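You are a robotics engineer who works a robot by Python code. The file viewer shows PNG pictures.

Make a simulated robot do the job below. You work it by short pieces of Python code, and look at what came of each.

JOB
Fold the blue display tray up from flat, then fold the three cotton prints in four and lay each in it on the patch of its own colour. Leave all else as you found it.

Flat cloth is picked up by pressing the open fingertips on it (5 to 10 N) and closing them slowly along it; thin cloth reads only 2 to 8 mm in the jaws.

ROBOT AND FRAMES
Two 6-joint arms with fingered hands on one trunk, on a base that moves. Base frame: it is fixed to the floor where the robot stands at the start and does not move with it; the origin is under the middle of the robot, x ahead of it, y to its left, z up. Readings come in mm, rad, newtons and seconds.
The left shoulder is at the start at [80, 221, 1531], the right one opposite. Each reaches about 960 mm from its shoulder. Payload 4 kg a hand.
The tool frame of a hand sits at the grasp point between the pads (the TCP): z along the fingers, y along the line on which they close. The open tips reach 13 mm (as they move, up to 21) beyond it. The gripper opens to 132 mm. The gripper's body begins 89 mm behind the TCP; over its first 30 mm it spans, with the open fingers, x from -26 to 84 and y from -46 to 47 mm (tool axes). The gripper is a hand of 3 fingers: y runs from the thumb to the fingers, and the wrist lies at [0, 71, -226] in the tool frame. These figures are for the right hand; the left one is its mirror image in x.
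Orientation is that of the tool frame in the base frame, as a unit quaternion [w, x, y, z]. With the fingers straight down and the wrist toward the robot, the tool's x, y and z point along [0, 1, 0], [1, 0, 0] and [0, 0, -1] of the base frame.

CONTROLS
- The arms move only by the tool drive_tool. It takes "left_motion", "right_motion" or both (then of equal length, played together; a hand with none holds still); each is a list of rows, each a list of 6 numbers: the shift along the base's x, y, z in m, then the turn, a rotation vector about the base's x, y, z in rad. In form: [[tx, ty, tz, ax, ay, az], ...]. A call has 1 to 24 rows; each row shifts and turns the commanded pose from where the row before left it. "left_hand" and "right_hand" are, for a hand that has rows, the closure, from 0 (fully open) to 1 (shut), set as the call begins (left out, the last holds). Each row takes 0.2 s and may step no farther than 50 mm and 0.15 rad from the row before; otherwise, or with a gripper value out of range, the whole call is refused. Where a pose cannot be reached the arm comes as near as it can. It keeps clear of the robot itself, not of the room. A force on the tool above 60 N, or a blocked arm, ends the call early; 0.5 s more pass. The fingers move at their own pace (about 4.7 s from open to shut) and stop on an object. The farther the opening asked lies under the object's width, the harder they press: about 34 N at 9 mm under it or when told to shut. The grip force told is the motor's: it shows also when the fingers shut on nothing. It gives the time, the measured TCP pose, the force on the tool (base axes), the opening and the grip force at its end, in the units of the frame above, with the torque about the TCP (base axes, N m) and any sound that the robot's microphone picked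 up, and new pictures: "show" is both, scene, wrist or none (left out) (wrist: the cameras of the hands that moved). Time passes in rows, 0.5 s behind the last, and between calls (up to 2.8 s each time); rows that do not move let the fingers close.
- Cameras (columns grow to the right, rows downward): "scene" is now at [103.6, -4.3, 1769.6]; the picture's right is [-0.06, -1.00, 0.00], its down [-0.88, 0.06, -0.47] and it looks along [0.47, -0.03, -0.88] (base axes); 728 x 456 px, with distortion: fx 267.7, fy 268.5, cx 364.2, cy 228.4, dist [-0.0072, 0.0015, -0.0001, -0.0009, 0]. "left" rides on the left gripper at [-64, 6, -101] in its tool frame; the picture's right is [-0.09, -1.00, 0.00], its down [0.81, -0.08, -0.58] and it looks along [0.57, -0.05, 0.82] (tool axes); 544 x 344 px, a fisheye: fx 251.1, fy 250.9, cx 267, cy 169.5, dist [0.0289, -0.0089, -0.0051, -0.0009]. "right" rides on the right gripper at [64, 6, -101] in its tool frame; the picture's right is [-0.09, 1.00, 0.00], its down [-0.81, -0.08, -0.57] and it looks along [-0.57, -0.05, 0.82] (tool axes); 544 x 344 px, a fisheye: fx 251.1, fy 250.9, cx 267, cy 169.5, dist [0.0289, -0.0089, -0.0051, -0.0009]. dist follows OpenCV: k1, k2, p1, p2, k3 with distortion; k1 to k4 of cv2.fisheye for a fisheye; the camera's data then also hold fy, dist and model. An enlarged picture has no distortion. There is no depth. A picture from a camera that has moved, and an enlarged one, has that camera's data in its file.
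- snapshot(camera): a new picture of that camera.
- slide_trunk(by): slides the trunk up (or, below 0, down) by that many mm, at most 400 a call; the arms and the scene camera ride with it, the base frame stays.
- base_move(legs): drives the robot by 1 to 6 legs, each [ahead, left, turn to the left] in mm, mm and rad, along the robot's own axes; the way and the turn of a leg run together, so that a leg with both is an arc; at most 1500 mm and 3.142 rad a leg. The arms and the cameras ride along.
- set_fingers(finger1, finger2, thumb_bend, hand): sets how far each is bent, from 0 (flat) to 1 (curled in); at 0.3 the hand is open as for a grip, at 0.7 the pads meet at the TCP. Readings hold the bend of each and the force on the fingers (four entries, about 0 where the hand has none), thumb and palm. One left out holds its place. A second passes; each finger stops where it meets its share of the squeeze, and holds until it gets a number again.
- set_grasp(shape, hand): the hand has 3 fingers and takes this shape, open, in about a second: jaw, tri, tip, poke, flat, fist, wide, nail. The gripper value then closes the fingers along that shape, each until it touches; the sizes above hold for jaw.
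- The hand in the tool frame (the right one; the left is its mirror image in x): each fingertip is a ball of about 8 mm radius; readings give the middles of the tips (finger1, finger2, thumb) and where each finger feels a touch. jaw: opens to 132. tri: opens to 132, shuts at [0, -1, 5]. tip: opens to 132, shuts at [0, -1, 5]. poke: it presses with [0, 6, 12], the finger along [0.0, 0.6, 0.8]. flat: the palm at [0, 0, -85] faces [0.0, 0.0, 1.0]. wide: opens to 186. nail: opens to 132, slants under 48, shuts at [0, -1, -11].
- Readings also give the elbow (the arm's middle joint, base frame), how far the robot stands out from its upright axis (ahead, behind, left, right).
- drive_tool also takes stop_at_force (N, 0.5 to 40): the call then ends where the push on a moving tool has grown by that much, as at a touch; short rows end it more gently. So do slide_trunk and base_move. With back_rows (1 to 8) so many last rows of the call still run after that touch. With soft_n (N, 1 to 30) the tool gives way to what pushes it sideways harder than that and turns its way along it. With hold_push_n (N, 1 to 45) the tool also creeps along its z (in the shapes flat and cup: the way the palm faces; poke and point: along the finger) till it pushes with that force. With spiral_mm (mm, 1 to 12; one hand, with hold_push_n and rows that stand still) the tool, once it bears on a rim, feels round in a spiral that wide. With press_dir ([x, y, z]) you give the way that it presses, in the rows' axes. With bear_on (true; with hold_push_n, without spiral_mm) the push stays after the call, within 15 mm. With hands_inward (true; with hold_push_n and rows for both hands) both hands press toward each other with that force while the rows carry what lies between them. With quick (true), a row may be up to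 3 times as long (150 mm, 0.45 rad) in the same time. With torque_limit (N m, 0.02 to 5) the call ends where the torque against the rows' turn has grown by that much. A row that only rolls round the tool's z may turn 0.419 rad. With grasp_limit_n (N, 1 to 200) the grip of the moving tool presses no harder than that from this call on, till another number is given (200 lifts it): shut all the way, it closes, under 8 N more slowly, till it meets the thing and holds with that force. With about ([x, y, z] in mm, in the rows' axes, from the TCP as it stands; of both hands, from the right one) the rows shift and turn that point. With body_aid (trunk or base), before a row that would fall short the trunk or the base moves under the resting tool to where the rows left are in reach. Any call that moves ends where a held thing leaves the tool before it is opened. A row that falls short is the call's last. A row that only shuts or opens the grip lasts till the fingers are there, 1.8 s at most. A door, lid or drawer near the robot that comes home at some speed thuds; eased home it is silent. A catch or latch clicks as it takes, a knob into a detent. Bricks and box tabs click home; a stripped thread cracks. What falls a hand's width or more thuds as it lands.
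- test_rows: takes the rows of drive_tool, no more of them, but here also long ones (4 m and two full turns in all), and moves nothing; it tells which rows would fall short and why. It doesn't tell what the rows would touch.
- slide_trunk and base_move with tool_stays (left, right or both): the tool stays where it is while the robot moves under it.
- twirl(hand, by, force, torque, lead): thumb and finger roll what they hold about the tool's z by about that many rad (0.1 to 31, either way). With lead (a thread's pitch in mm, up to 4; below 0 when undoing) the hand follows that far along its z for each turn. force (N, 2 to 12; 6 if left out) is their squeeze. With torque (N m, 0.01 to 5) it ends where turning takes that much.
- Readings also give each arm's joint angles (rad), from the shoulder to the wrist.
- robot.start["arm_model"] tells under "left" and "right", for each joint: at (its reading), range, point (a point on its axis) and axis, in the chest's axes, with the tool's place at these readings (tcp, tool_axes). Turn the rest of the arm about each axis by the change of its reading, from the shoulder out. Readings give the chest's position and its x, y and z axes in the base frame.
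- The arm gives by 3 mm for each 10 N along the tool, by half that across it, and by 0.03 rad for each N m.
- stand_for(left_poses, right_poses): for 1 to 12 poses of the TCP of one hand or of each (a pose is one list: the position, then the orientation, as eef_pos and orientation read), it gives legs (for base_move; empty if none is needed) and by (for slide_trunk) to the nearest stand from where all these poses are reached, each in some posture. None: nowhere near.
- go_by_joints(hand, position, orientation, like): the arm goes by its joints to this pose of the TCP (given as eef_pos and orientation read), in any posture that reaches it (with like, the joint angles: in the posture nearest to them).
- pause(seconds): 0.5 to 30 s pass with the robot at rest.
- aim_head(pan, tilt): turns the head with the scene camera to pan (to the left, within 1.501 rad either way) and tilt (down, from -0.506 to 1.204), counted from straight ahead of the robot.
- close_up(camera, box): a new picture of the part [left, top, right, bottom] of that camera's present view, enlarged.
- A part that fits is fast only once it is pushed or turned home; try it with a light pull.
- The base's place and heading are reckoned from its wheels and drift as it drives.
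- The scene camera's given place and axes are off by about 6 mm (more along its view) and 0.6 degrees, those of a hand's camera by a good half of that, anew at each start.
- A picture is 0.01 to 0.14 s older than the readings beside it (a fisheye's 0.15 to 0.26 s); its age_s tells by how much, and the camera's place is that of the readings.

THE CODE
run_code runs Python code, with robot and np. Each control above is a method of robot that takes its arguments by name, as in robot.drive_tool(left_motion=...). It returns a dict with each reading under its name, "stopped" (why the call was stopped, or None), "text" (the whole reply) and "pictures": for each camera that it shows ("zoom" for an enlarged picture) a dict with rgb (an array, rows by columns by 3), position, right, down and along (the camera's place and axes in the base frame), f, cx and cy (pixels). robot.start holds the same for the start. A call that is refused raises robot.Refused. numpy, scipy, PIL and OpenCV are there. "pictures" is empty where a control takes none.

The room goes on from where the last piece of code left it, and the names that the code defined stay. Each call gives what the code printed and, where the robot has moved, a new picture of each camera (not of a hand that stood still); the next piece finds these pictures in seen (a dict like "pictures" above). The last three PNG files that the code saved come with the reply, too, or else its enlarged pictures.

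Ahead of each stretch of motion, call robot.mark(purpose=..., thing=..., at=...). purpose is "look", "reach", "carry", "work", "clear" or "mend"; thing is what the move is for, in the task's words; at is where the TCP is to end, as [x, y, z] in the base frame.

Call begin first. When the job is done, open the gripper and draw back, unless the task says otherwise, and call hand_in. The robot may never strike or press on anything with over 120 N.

Request:
begin()

```text
The code runs in /workdir/runs/start0.
clock: 0.0
left_eef_pos: [616.4, 290.4, 916.2]
left_orientation: [0.0, 0.707, 0.707, -0.001]
left_wrist_force: [0.0, 0.0, 0.0]
left_ft_torque: [0.0, 0.0, 0.0]
left_opening: 132.0
left_finger_force: 0.0
left_shape: jaw
left_bend: [0.3, 0.3, 0.3]
left_finger forces: [0.0, 0.0, 0.0, 0.0, 0.1, 0.0]
left_fingertips: [[-11.9, 74.2, 4.5], [12.4, 74.1, 4.8], [0.0, -74.7, 3.8]]
left_joint angles: [0.115, 0.85, 0.0, 0.321, -0.077, -1.866, -0.112]
left_elbow: [385.0, 256.0, 1312.0]
right_eef_pos: [598.0, -289.0, 917.5]
right_orientation: [-0.001, 0.707, 0.707, -0.001]
right_wrist_force: [0.0, 0.0, 0.0]
right_ft_torque: [0.0, 0.0, 0.0]
right_opening: 132.0
right_finger_force: 0.1
right_shape: jaw
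right_bend: [0.3, 0.3, 0.3]
right_finger forces: [0.0, 0.0, 0.0, 0.1, 0.0, 0.0]
right_fingertips: [[12.5, 74.7, 5.3], [-11.6, 74.5, 4.6], [0.5, -75.3, 4.8]]
right_joint angles: [0.117, 0.681, 0.0, 0.653, -0.082, -2.025, -0.126]
right_elbow: [344.0, -252.0, 1263.0]
trunk travel left (down, up): [-783.0, 57.0]
robot x, y, heading: [-0.7, 1.1, 0.003]
stands out: [750.0, 290.0, 330.0, 330.0]
chest position: [5.7, 0.0, 1530.6]
chest axes: [[1.0, 0.0, -0.0037], [0.0, 1.0, 0.0], [0.0037, 0.0, 1.0]]
head pan, tilt: [-0.065, 1.08]
at 0 s; pictures: scene, right, left
```

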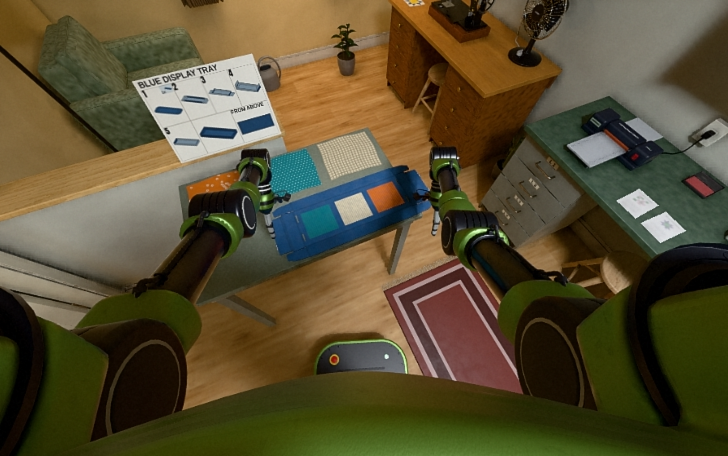

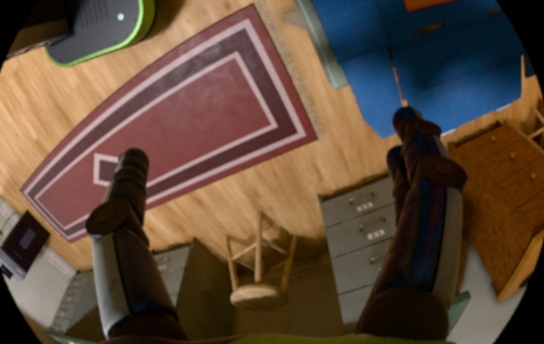

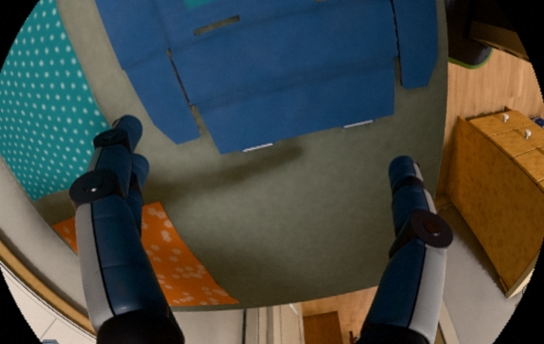

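```python
from PIL import Image
import cv2
def save(p,name,scale=1):
    im=Image.fromarray(p['rgb'])
    if scale!=1: im=im.resize((int(im.width*scale),int(im.height*scale)),Image.LANCZOS)
    im.save(name)
r=robot.close_up(camera='scene',box=[125,45,295,170]); z1=r['pictures']['zoom']; save(z1,'a.png')
r=robot.close_up(camera='scene',box=[255,150,445,275]); z2=r['pictures']['zoom']; save(z2,'b.png')
r=robot.close_up(camera='scene',box=[170,110,440,310]); z3=r['pictures']['zoom']; save(z3,'c.png')
print(r['text'])
print({k:v for k,v in z3.items() if k!='rgb'}, z3['rgb'].shape)
print(robot.start.keys())
print(robot.start['arm_model'])
```

```text
2.27 times; it has an f, cx and cy of its own
{'position': array([ 103.6,   -4.3, 1769.6]), 'right': array([-6.440e-02, -9.979e-01,  3.000e-04]), 'down': array([-0.8819,  0.0568, -0.468 ]), 'along': array([ 0.467 , -0.0303, -0.8838]), 'f': 606.8, 'cx': 498.2, 'cy': 268.3, 'age_s': 0.122} (453, 728, 3)
dict_keys(['stopped', 'text', 'clock', 'left_eef_pos', 'left_orientation', 'left_wrist_force', 'left_ft_torque', 'left_opening', 'left_finger_force', 'left_shape', 'left_bend', 'left_finger forces', 'left_fingertips', 'left_joint angles', 'left_elbow', 'right_eef_pos', 'right_orientation', 'right_wrist_force', 'right_ft_torque', 'right_opening', 'right_finger_force', 'right_shape', 'right_bend', 'right_finger forces', 'right_fingertips', 'right_joint angles', 'right_elbow', 'trunk travel left (down, up)', 'robot x, y, heading', 'stands out', 'chest position', 'chest axes', 'head pan, tilt', 'pictures', 'arm_model'])
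{'left': {'at': [0.11502, 0.85067, 0.0, 0.32201, -0.07645, -1.86523, -0.11153], 'range': [[-1.8675, 1.8675], [-1.15192, 2.16421], [0.0, 0.0], [0.03491, 2.56563], [-2.86234, 2.86234], [-2.00713, 2.00713], [-3.00197, 3.00197]], 'point': [[73.9, 220.8, 104.0], [74.3, 220.8, 0.4], [158.6, 230.5, -73.5], [380.0, 256.1, -217.2], [465.9, 266.0, -294.3], [679.2, 290.6, -383.7], [634.4, 290.5, -437.6]], 'axis': [[-0.0037, 0.0, 1.0], [0.1148, -0.9934, 0.0004], [0.0, 0.0, 0.0], [0.1148, -0.9934, 0.0004], [-0.9171, -0.1059, 0.3844], [0.0853, -0.9939, -0.0701], [0.6389, 0.0005, 0.7693]], 'slides': [False, False, False, False, False, False, False], 'tcp': [609.6, 290.4, -609.7], 'tool_axes': [[0.0003, 1.0, -0.0009], [1.0, -0.0003, 0.0051], [0.0051, -0.0009, -1.0]]}, 'right': {'at': [0.11624, 0.68015, 0.0, 0.65275, -0.08221, -2.02458, -0.12549], 'range': [[-1.8675, 1.8675], [-1.15192, 2.16421], [0.0, 0.0], [0.03491, 2.56563], [-2.86234, 2.86234], [-2.00713, 2.00713], [-3.00197, 3.00197]], 'point': [[73.9, -220.9, 104.0], [74.3, -220.9, 0.4], [144.9, -229.1, -86.8], [338.9, -251.6, -266.3], [435.9, -262.9, -328.6], [660.6, -289.1, -382.5], [615.9, -289.1, -436.4]], 'axis': [[0.0037, 0.0, -1.0], [-0.116, -0.9932, -0.0004], [0.0, 0.0, 0.0], [-0.116, -0.9932, -0.0004], [0.9662, -0.1127, -0.232], [-0.0967, -0.9921, 0.0795], [-0.6385, 0.0005, -0.7696]], 'slides': [False, False, False, False, False, False, False], 'tcp': [591.1, -289.0, -608.5], 'tool_axes': [[0.0003, 1.0, 0.0004], [1.0, -0.0003, 0.0056], [0.0056, 0.0004, -1.0]]}}
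at 0 s; pictures: a.png, b.png, c.png
```

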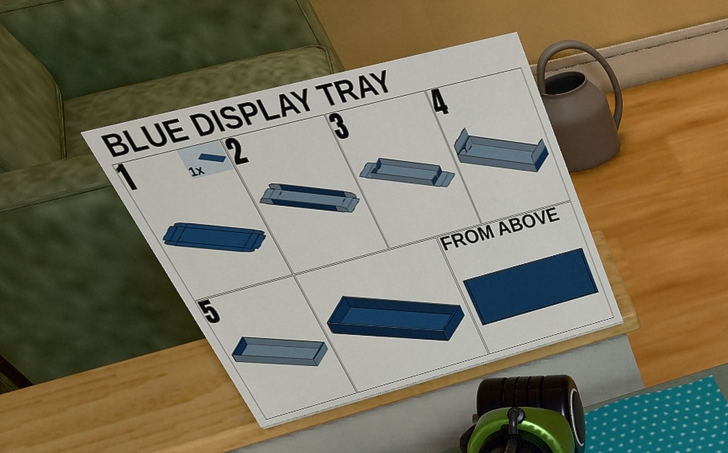

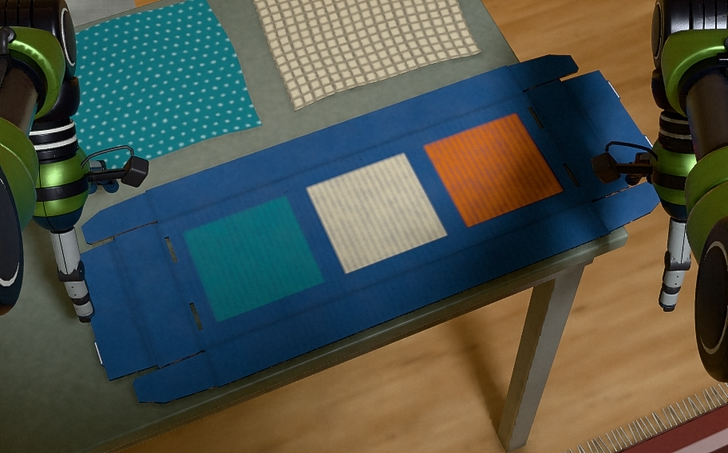

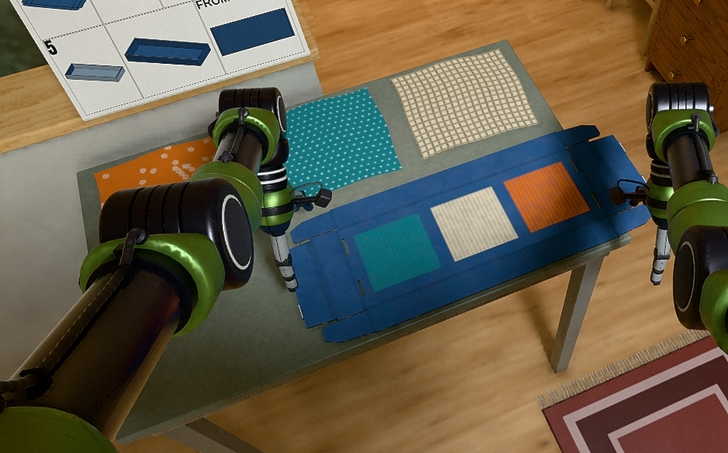

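```python
r=robot.close_up(camera='scene',box=[150,78,220,122]); save(r['pictures']['zoom'],'a.png',1.5)
r=robot.close_up(camera='scene',box=[200,68,270,112]); save(r['pictures']['zoom'],'b.png',1.5)
r=robot.close_up(camera='scene',box=[168,108,276,160]); save(r['pictures']['zoom'],'c.png',1.5)
print(robot.start['text'])
```

```text
clock: 0.0
left_eef_pos: [616.4, 290.4, 916.2]
left_orientation: [0.0, 0.707, 0.707, -0.001]
left_wrist_force: [0.0, 0.0, 0.0]
left_ft_torque: [0.0, 0.0, 0.0]
left_opening: 132.0
left_finger_force: 0.0
left_shape: jaw
left_bend: [0.3, 0.3, 0.3]
left_finger forces: [0.0, 0.0, 0.0, 0.0, 0.1, 0.0]
left_fingertips: [[-11.9, 74.2, 4.5], [12.4, 74.1, 4.8], [0.0, -74.7, 3.8]]
left_joint angles: [0.115, 0.85, 0.0, 0.321, -0.077, -1.866, -0.112]
left_elbow: [385.0, 256.0, 1312.0]
right_eef_pos: [598.0, -289.0, 917.5]
right_orientation: [-0.001, 0.707, 0.707, -0.001]
right_wrist_force: [0.0, 0.0, 0.0]
right_ft_torque: [0.0, 0.0, 0.0]
right_opening: 132.0
right_finger_force: 0.1
right_shape: jaw
right_bend: [0.3, 0.3, 0.3]
right_finger forces: [0.0, 0.0, 0.0, 0.1, 0.0, 0.0]
right_fingertips: [[12.5, 74.7, 5.3], [-11.6, 74.5, 4.6], [0.5, -75.3, 4.8]]
right_joint angles: [0.117, 0.681, 0.0, 0.653, -0.082, -2.025, -0.126]
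right_elbow: [344.0, -252.0, 1263.0]
trunk travel left (down, up): [-783.0, 57.0]
robot x, y, heading: [-0.7, 1.1, 0.003]
stands out: [750.0, 290.0, 330.0, 330.0]
chest position: [5.7, 0.0, 1530.6]
chest axes: [[1.0, 0.0, -0.0037], [0.0, 1.0, 0.0], [0.0037, 0.0, 1.0]]
head pan, tilt: [-0.065, 1.08]
at 0 s; pictures: a.png, b.png, c.png
```

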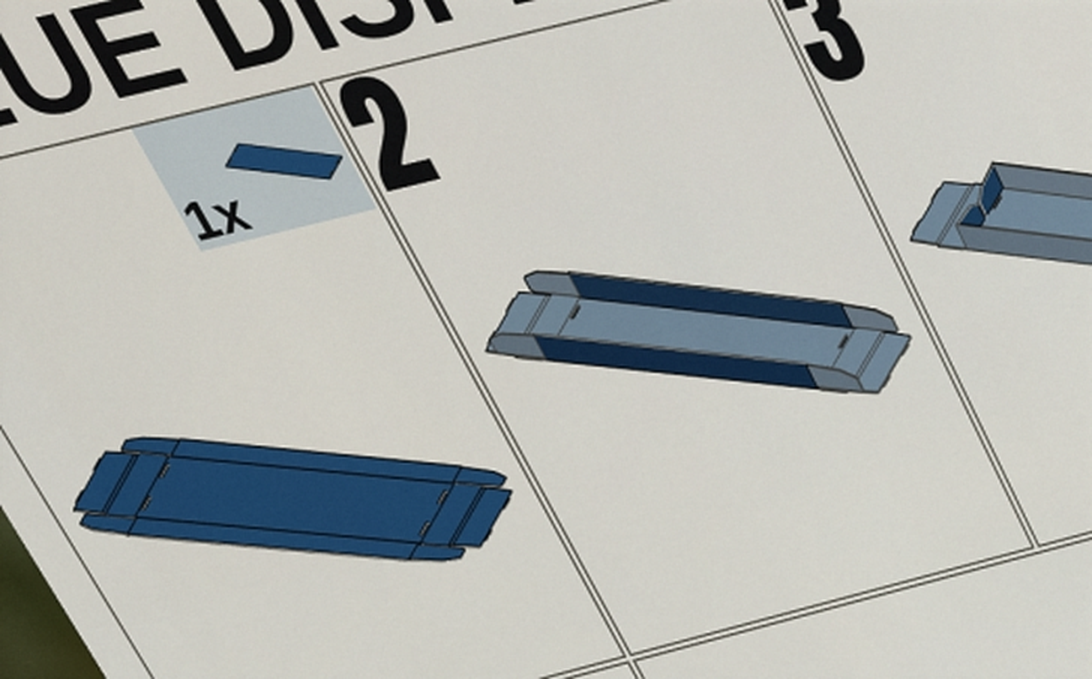

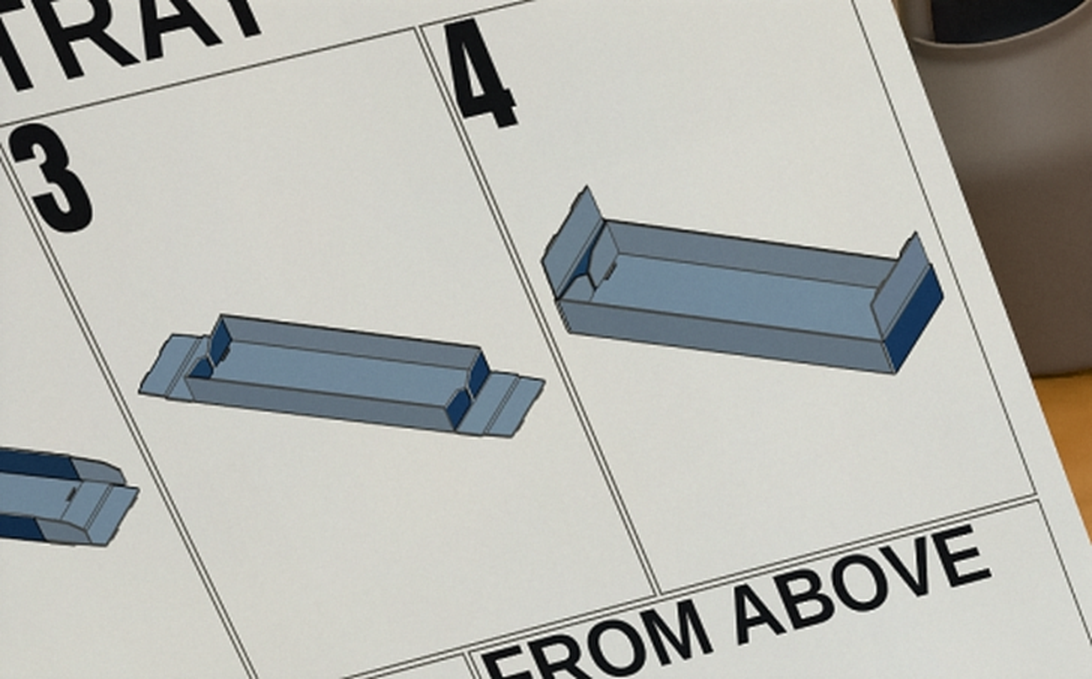

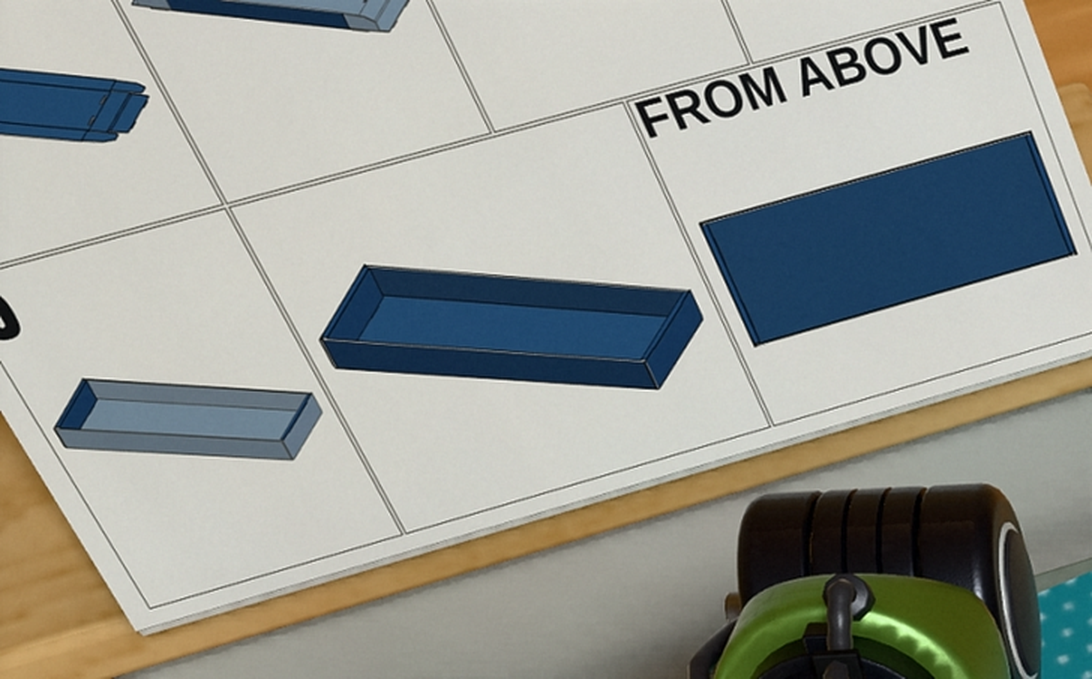

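```python
P0=robot.start['pictures']
for k,p in P0.items(): print(k,{a:b for a,b in p.items() if a!='rgb'})
r=robot.close_up(camera='left',box=[80,0,460,240]); zl=r['pictures']['zoom']; save(zl,'a.png',1.5); print({a:b for a,b in zl.items() if a!='rgb'},zl['rgb'].shape)
r=robot.close_up(camera='right',box=[290,0,544,160]); zr=r['pictures']['zoom']; save(zr,'b.png',1.5); print({a:b for a,b in zr.items() if a!='rgb'},zr['rgb'].shape)
r=robot.close_up(camera='scene',box=[262,190,372,270]); zs=r['pictures']['zoom']; save(zs,'c.png',1.5); print({a:b for a,b in zs.items() if a!='rgb'},zs['rgb'].shape)
```

```text
scene {'position': array([ 103.6,   -4.3, 1769.6]), 'right': array([-6.440e-02, -9.979e-01,  3.000e-04]), 'down': array([-0.8819,  0.0568, -0.468 ]), 'along': array([ 0.467 , -0.0303, -0.8838]), 'f': 267.7, 'cx': 364.2, 'cy': 228.4, 'fy': 268.5, 'dist': array([-0.0072,  0.0015, -0.0001, -0.0009,  0.    ]), 'model': 'radial', 'age_s': 0.122}
right {'position': array([ 604.2, -224.6, 1018.8]), 'right': array([ 0.9956, -0.0936, -0.0021]), 'down': array([-0.0754, -0.8146,  0.5751]), 'along': array([-0.0556, -0.5725, -0.818 ]), 'f': 251.1, 'cx': 267.0, 'cy': 169.5, 'fy': 250.9, 'dist': array([ 0.0289, -0.0089, -0.0051, -0.0009]), 'model': 'fisheye', 'age_s': 0.175}
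left {'position': array([ 622.8,  225.6, 1018.2]), 'right': array([-0.9957, -0.092 ,  0.0026]), 'down': array([-0.0739,  0.8154,  0.5741]), 'along': array([-0.0549,  0.5715, -0.8188]), 'f': 251.1, 'cx': 267.0, 'cy': 169.5, 'fy': 250.9, 'dist': array([ 0.0289, -0.0089, -0.0051, -0.0009]), 'model': 'fisheye', 'age_s': 0.231}
{'position': array([ 622.8,  225.6, 1018.2]), 'right': array([-0.9957, -0.092 ,  0.0026]), 'down': array([-0.0739,  0.8154,  0.5741]), 'along': array([-0.0549,  0.5715, -0.8188]), 'f': 233.9, 'cx': 264.6, 'cy': 352.6, 'age_s': 0.231} (544, 544, 3)
{'position': array([ 604.2, -224.6, 1018.8]), 'right': array([ 0.9956, -0.0936, -0.0021]), 'down': array([-0.0754, -0.8146,  0.5751]), 'along': array([-0.0556, -0.5725, -0.818 ]), 'f': 258.2, 'cx': -10.0, 'cy': 553.6, 'age_s': 0.175} (544, 544, 3)
{'position': array([ 103.6,   -4.3, 1769.6]), 'right': array([-6.440e-02, -9.979e-01,  3.000e-04]), 'down': array([-0.8819,  0.0568, -0.468 ]), 'along': array([ 0.467 , -0.0303, -0.8838]), 'f': 1520.4, 'cx': 632.0, 'cy': 217.6, 'age_s': 0.122} (453, 728, 3)
at 0 s; pictures: a.png, b.png, c.png
```

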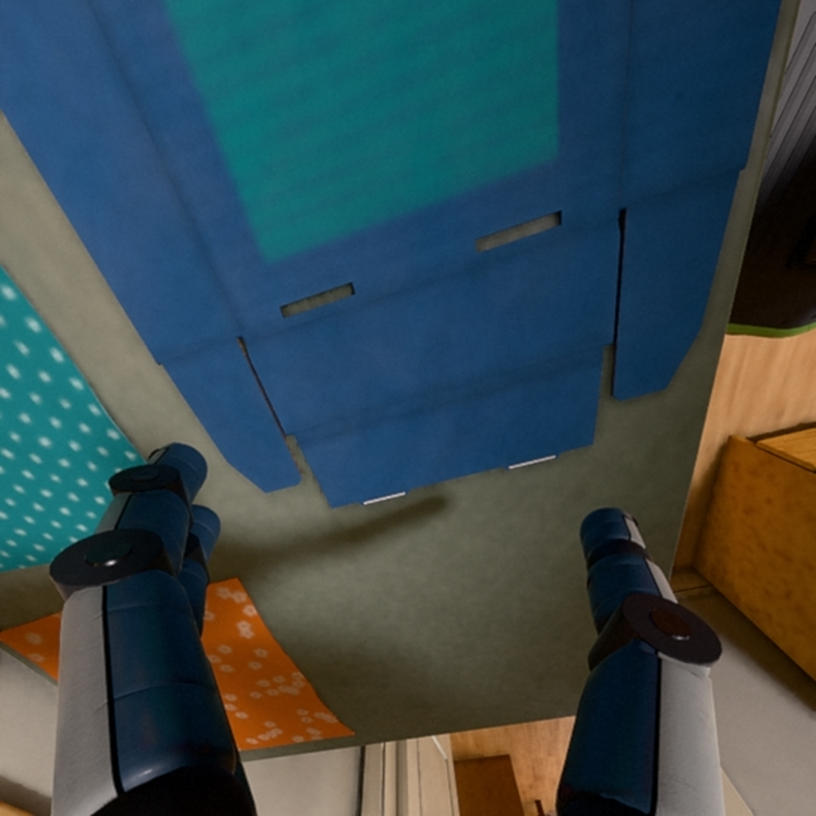

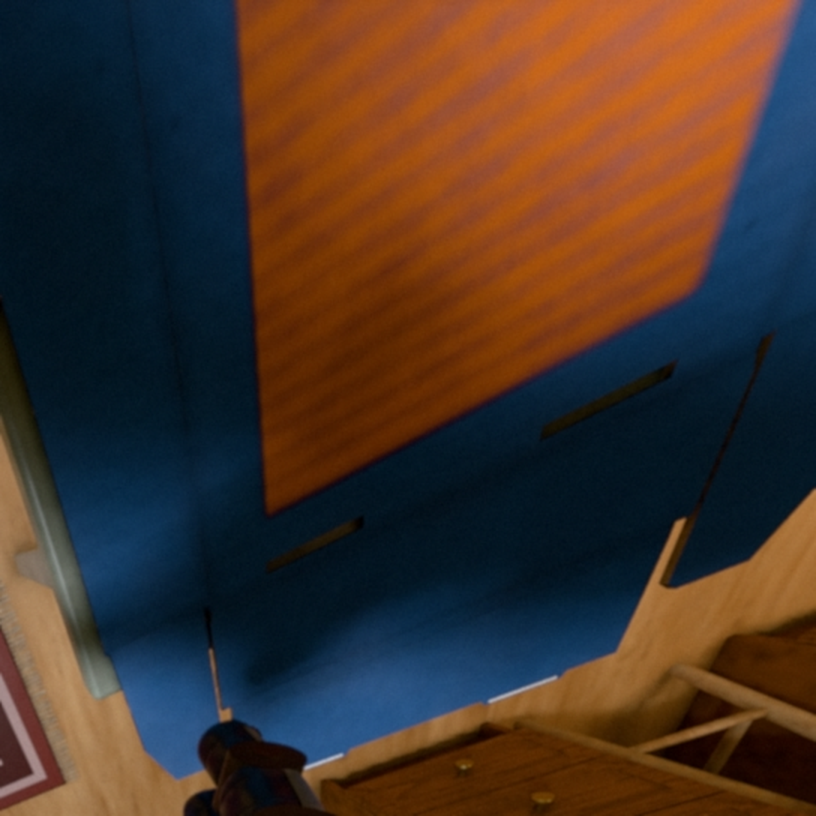

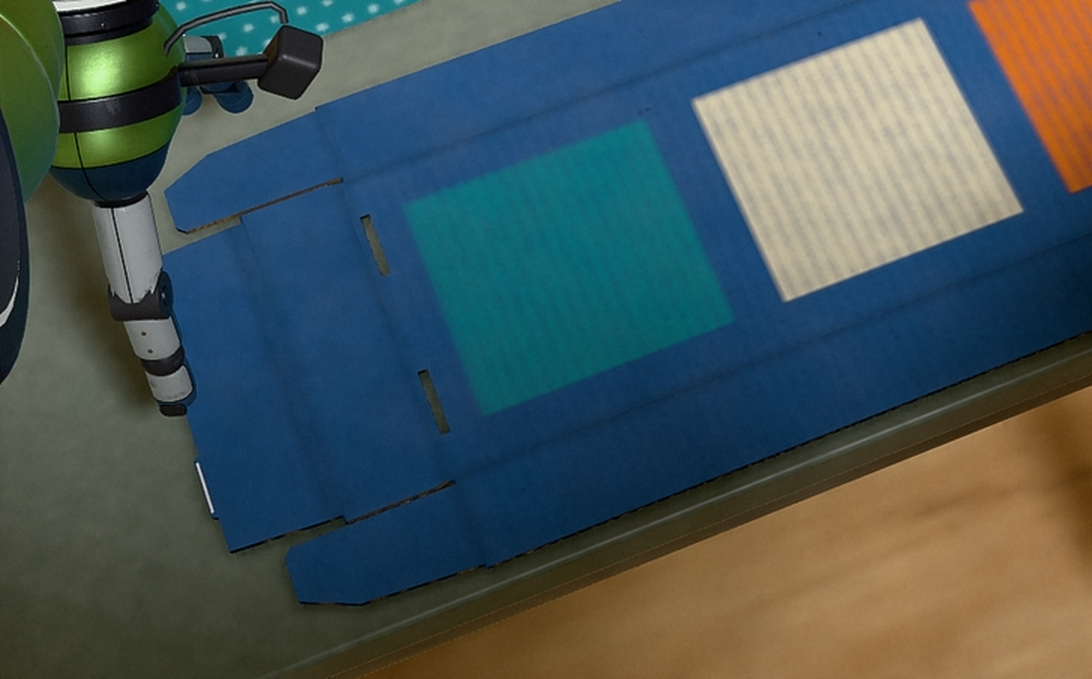

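```python
from scipy.spatial.transform import Rotation as Rot
np.set_printoptions(precision=1,suppress=True,linewidth=150)
def ray(p,u,v,s=1):
    u=(u+0.5)/s-0.5; v=(v+0.5)/s-0.5
    if 'dist' in p and p.get('model') is not None:
        K=np.array([[p['f'],0,p['cx']],[0,p.get('fy',p['f']),p['cy']],[0,0,1.]])
        pt=np.array([[[u,v]]],float)
        if p['model']=='fisheye': x,y=cv2.fisheye.undistortPoints(pt,K,np.array(p['dist'],float))[0,0]
        else: x,y=cv2.undistortPoints(pt,K,np.array(p['dist'],float))[0,0]
    else:
        x=(u-p['cx'])/p['f']; y=(v-p['cy'])/p['f']
    d=np.array(p['along'])+x*np.array(p['right'])+y*np.array(p['down'])
    return np.array(p['position'],float),d/np.linalg.norm(d)
def tri(*rays):
    A=np.zeros((3,3));b=np.zeros(3)
    for o,d in rays:
        M=np.eye(3)-np.outer(d,d);A+=M;b+=M@o
    x=np.linalg.solve(A,b)
    return x,[round(float(np.linalg.norm(np.cross(x-o,d))),1) for o,d in rays]
def onz(p,u,v,z,s=1):
    o,d=ray(p,u,v,s); return o+d*(z-o[2])/d[2]
def proj(p,X):
    X=np.atleast_2d(np.array(X,float))-np.array(p['position'])
    c=np.stack([X@np.array(p['right']),X@np.array(p['down']),X@np.array(p['along'])],1)
    if 'dist' in p and p.get('model') is not None:
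        fx=p['f'];fy=p.get('fy',fx);k=np.array(p['dist'],float)
        if p['model']=='fisheye':
            r=np.hypot(c[:,0],c[:,1])+1e-9; th=np.arctan2(r,c[:,2])
            td=th*(1+k[0]*th**2+k[1]*th**4+k[2]*th**6+k[3]*th**8)
            return np.stack([fx*td*c[:,0]/r+p['cx'],fy*td*c[:,1]/r+p['cy']],1)
        x=c[:,0]/c[:,2];y=c[:,1]/c[:,2];r2=x*x+y*y
        g=1+k[0]*r2+k[1]*r2*r2+k[4]*r2**3
        xd=x*g+2*k[2]*x*y+k[3]*(r2+2*x*x); yd=y*g+k[2]*(r2+2*y*y)+2*k[3]*x*y
        return np.stack([fx*xd+p['cx'],fy*yd+p['cy']],1)
    return np.stack([p['f']*c[:,0]/c[:,2]+p['cx'],p['f']*c[:,1]/c[:,2]+p['cy']],1)
pairs={'slotfar':((317,300),(374,245)),'slotnear':((519,231),(435,401)),'tealfar':((268,264),(404,203)),'tealnear':((556,157),(485,416)),'cutfar':((240,338),(343,180)),'cutnear':((623,209),(454,483)),'innear':((594,444),(231,551))}
for k,(a,b) in pairs.items():
    print(k,tri(ray(zl,*a,1.5),ray(zs,*b,1.5)))
pairs={'or_near':((267,516),(563,191)),'or_far':((703,287),(517,113)),'slotnear':((315,544),(572,174)),'slotfar':((608,400),(535,117))}
for k,(a,b) in pairs.items():
    print(k,tri(ray(zr,*a,1.5),ray(z2,*b,1)))
```

```text
slotfar (array([657.4, 233.2, 835.3]), [1.8, 1.8])
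slotnear (array([575.2, 202. , 831.5]), [1.8, 1.8])
tealfar (array([679. , 221.3, 834. ]), [3.4, 3.4])
tealnear (array([567.1, 179.4, 829.1]), [2.0, 2.0])
cutfar (array([692.8, 250.1, 837.6]), [2.6, 2.6])
cutnear (array([534.8, 191.8, 829.3]), [1.3, 1.3])
innear (array([507.3, 287.6, 832.5]), [0.5, 0.5])
or_near (array([ 728.8, -220.8,  800.4]), [0.6, 0.6])
or_far (array([ 832.9, -176.1,  821.3]), [0.8, 0.8])
slotnear (array([ 747.7, -232.9,  808.2]), [0.1, 0.1])
slotfar (array([ 830.3, -198.6,  815.1]), [1.0, 1.0])
at 0 s; pictures: none, as the robot has not moved
```

```python
def ortho(p,z,c,ang,w,h,res=1.0,grid=50):
    # picture: up = direction ang (u axis), right = to the right of it. c centre xy
    e1=np.array([np.cos(ang),np.sin(ang)]); e2=np.array([np.sin(ang),-np.cos(ang)])
    W=int(w/res);H=int(h/res)
    jj,ii=np.meshgrid(np.arange(W),np.arange(H))
    xy=np.array(c)[None,None,:2]+((jj-W/2)*res)[...,None]*e2+((H/2-ii)*res)[...,None]*e1
    X=np.concatenate([xy.reshape(-1,2),np.full((W*H,1),z)],1)
    uv=proj(p,X).astype(np.float32).reshape(H,W,2)
    front=((X-np.array(p['position']))@np.array(p['along'])).reshape(H,W)>0
    im=cv2.remap(p['rgb'],uv[...,0],uv[...,1],cv2.INTER_CUBIC); im[~front]=0
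    im=np.ascontiguousarray(im)
    if grid:
        ov=im.copy()
        for a in range(-int(w/2//grid)*grid,int(w/2)+1,grid):
            x=int(round(W/2+a/res)); cv2.line(ov,(x,0),(x,H),(255,255,0),1); 
        for a in range(-int(h/2//grid)*grid,int(h/2)+1,grid):
            y=int(round(H/2-a/res)); cv2.line(ov,(0,y),(W,y),(255,255,0),1)
        im=cv2.addWeighted(ov,0.25,im,0.75,0)
        for a in range(-int(w/2//grid)*grid,int(w/2)+1,grid):
            cv2.putText(im,str(a),(int(W/2+a/res)+2,12),0,0.4,(255,255,255),1)
        for a in range(-int(h/2//grid)*grid,int(h/2)+1,grid):
            cv2.putText(im,str(a),(2,int(H/2-a/res)-2),0,0.4,(255,255,255),1)
    return im
Image.fromarray(ortho(z3,830,(750,100),0,1200,900,1.0)).save('a.png')
for n,(u,v) in dict(tl=(185,230),).items(): pass
pts={'teal_fl':(184,231),'teal_nl':(218,321),'or_fr':(517,113),'or_nr':(563,191)}
for k,v in pts.items(): print(k,onz(z2,*v,830))
```

```text
teal_fl [684.5 219.  830. ]
teal_nl [569.1 177.4 830. ]
or_fr [ 825.3 -173.9  830. ]
or_nr [ 710.4 -214.1  830. ]
at 0 s; pictures: a.png
```

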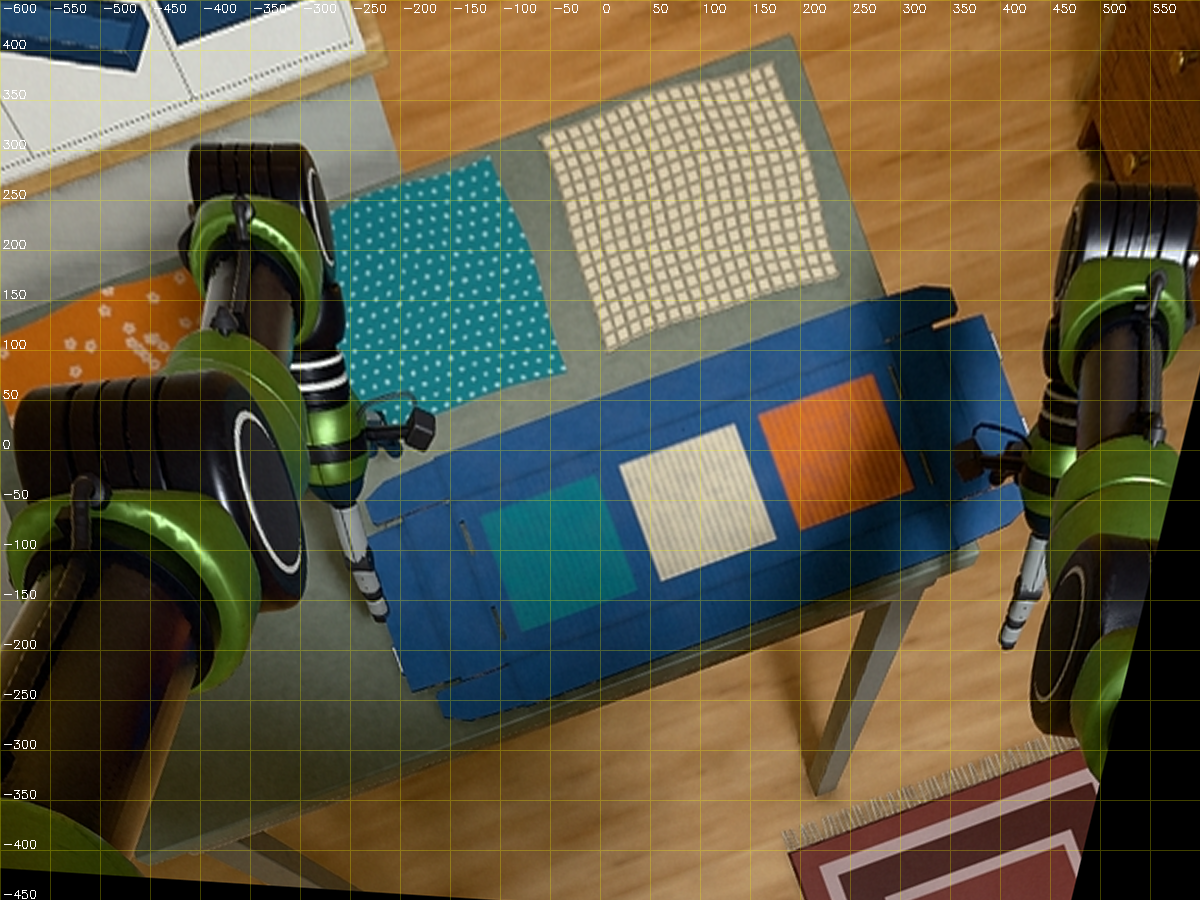

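```python
A0=np.radians(19.8); C0=np.array([697.3,2.1])
r=robot.close_up(camera='scene',box=[340,155,440,245]); zs2=r['pictures']['zoom']
Image.fromarray(ortho(z3,830,C0+np.array([np.cos(A0),np.sin(A0)])*100-np.array([np.sin(A0),-np.cos(A0)])*150,A0,1200,800,1.0)).save('a.png')
Image.fromarray(ortho(z2,830,C0,A0,760,400,0.5)).save('b.png')
a=ortho(P0['left'],830,C0,A0,760,400,0.5); b=ortho(P0['right'],815,C0,A0,760,400,0.5)
a[:,760:]=b[:,760:]
Image.fromarray(a).save('c.png')
```

```text
at 0 s; pictures: a.png, b.png, c.png
```

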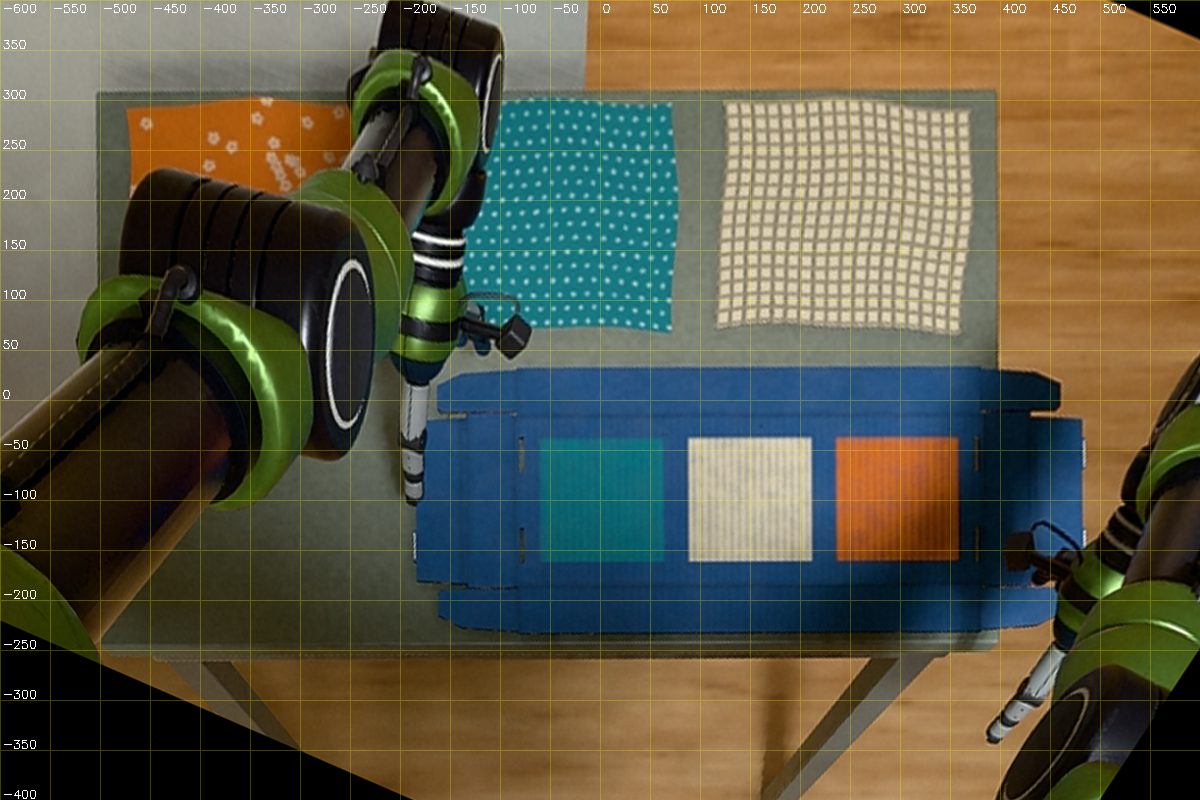

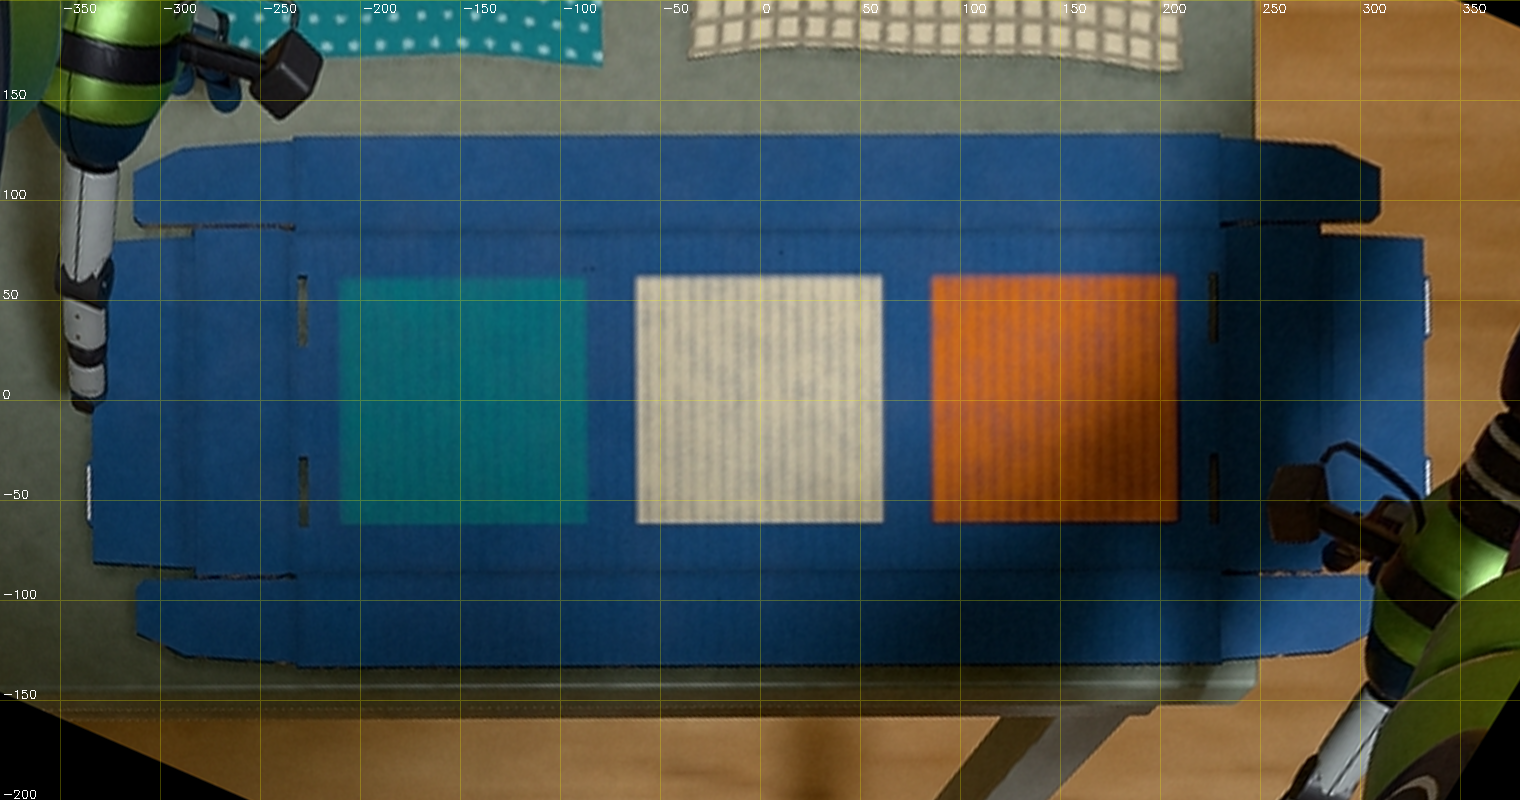

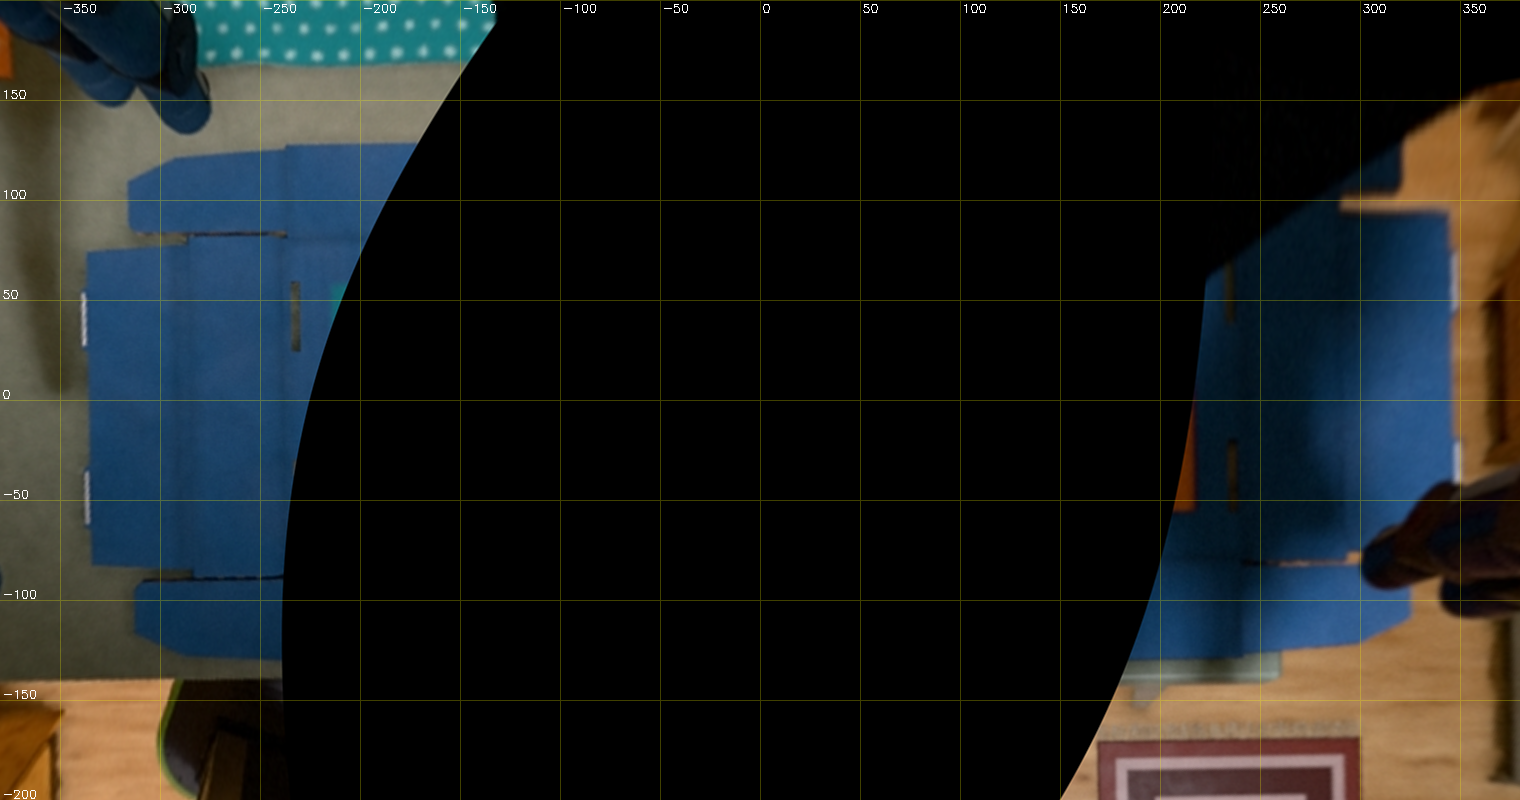

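```python
r=robot.close_up(camera='scene',box=[258,190,298,245]); a=r['pictures']['zoom']
r=robot.close_up(camera='scene',box=[410,190,450,245]); b=r['pictures']['zoom']
print(a['rgb'].shape)
Image.fromarray(np.vstack([a['rgb'],b['rgb']])).resize((1092,1359),Image.LANCZOS).save('a.png')
r=robot.close_up(camera='left',box=[70,100,190,200]); a=r['pictures']['zoom']
r=robot.close_up(camera='left',box=[360,140,470,260]); b=r['pictures']['zoom']
save(a,'b.png',1.5); save(b,'c.png',1.5)
```

```text
(453, 728, 3)
at 0 s; pictures: a.png, b.png, c.png
```

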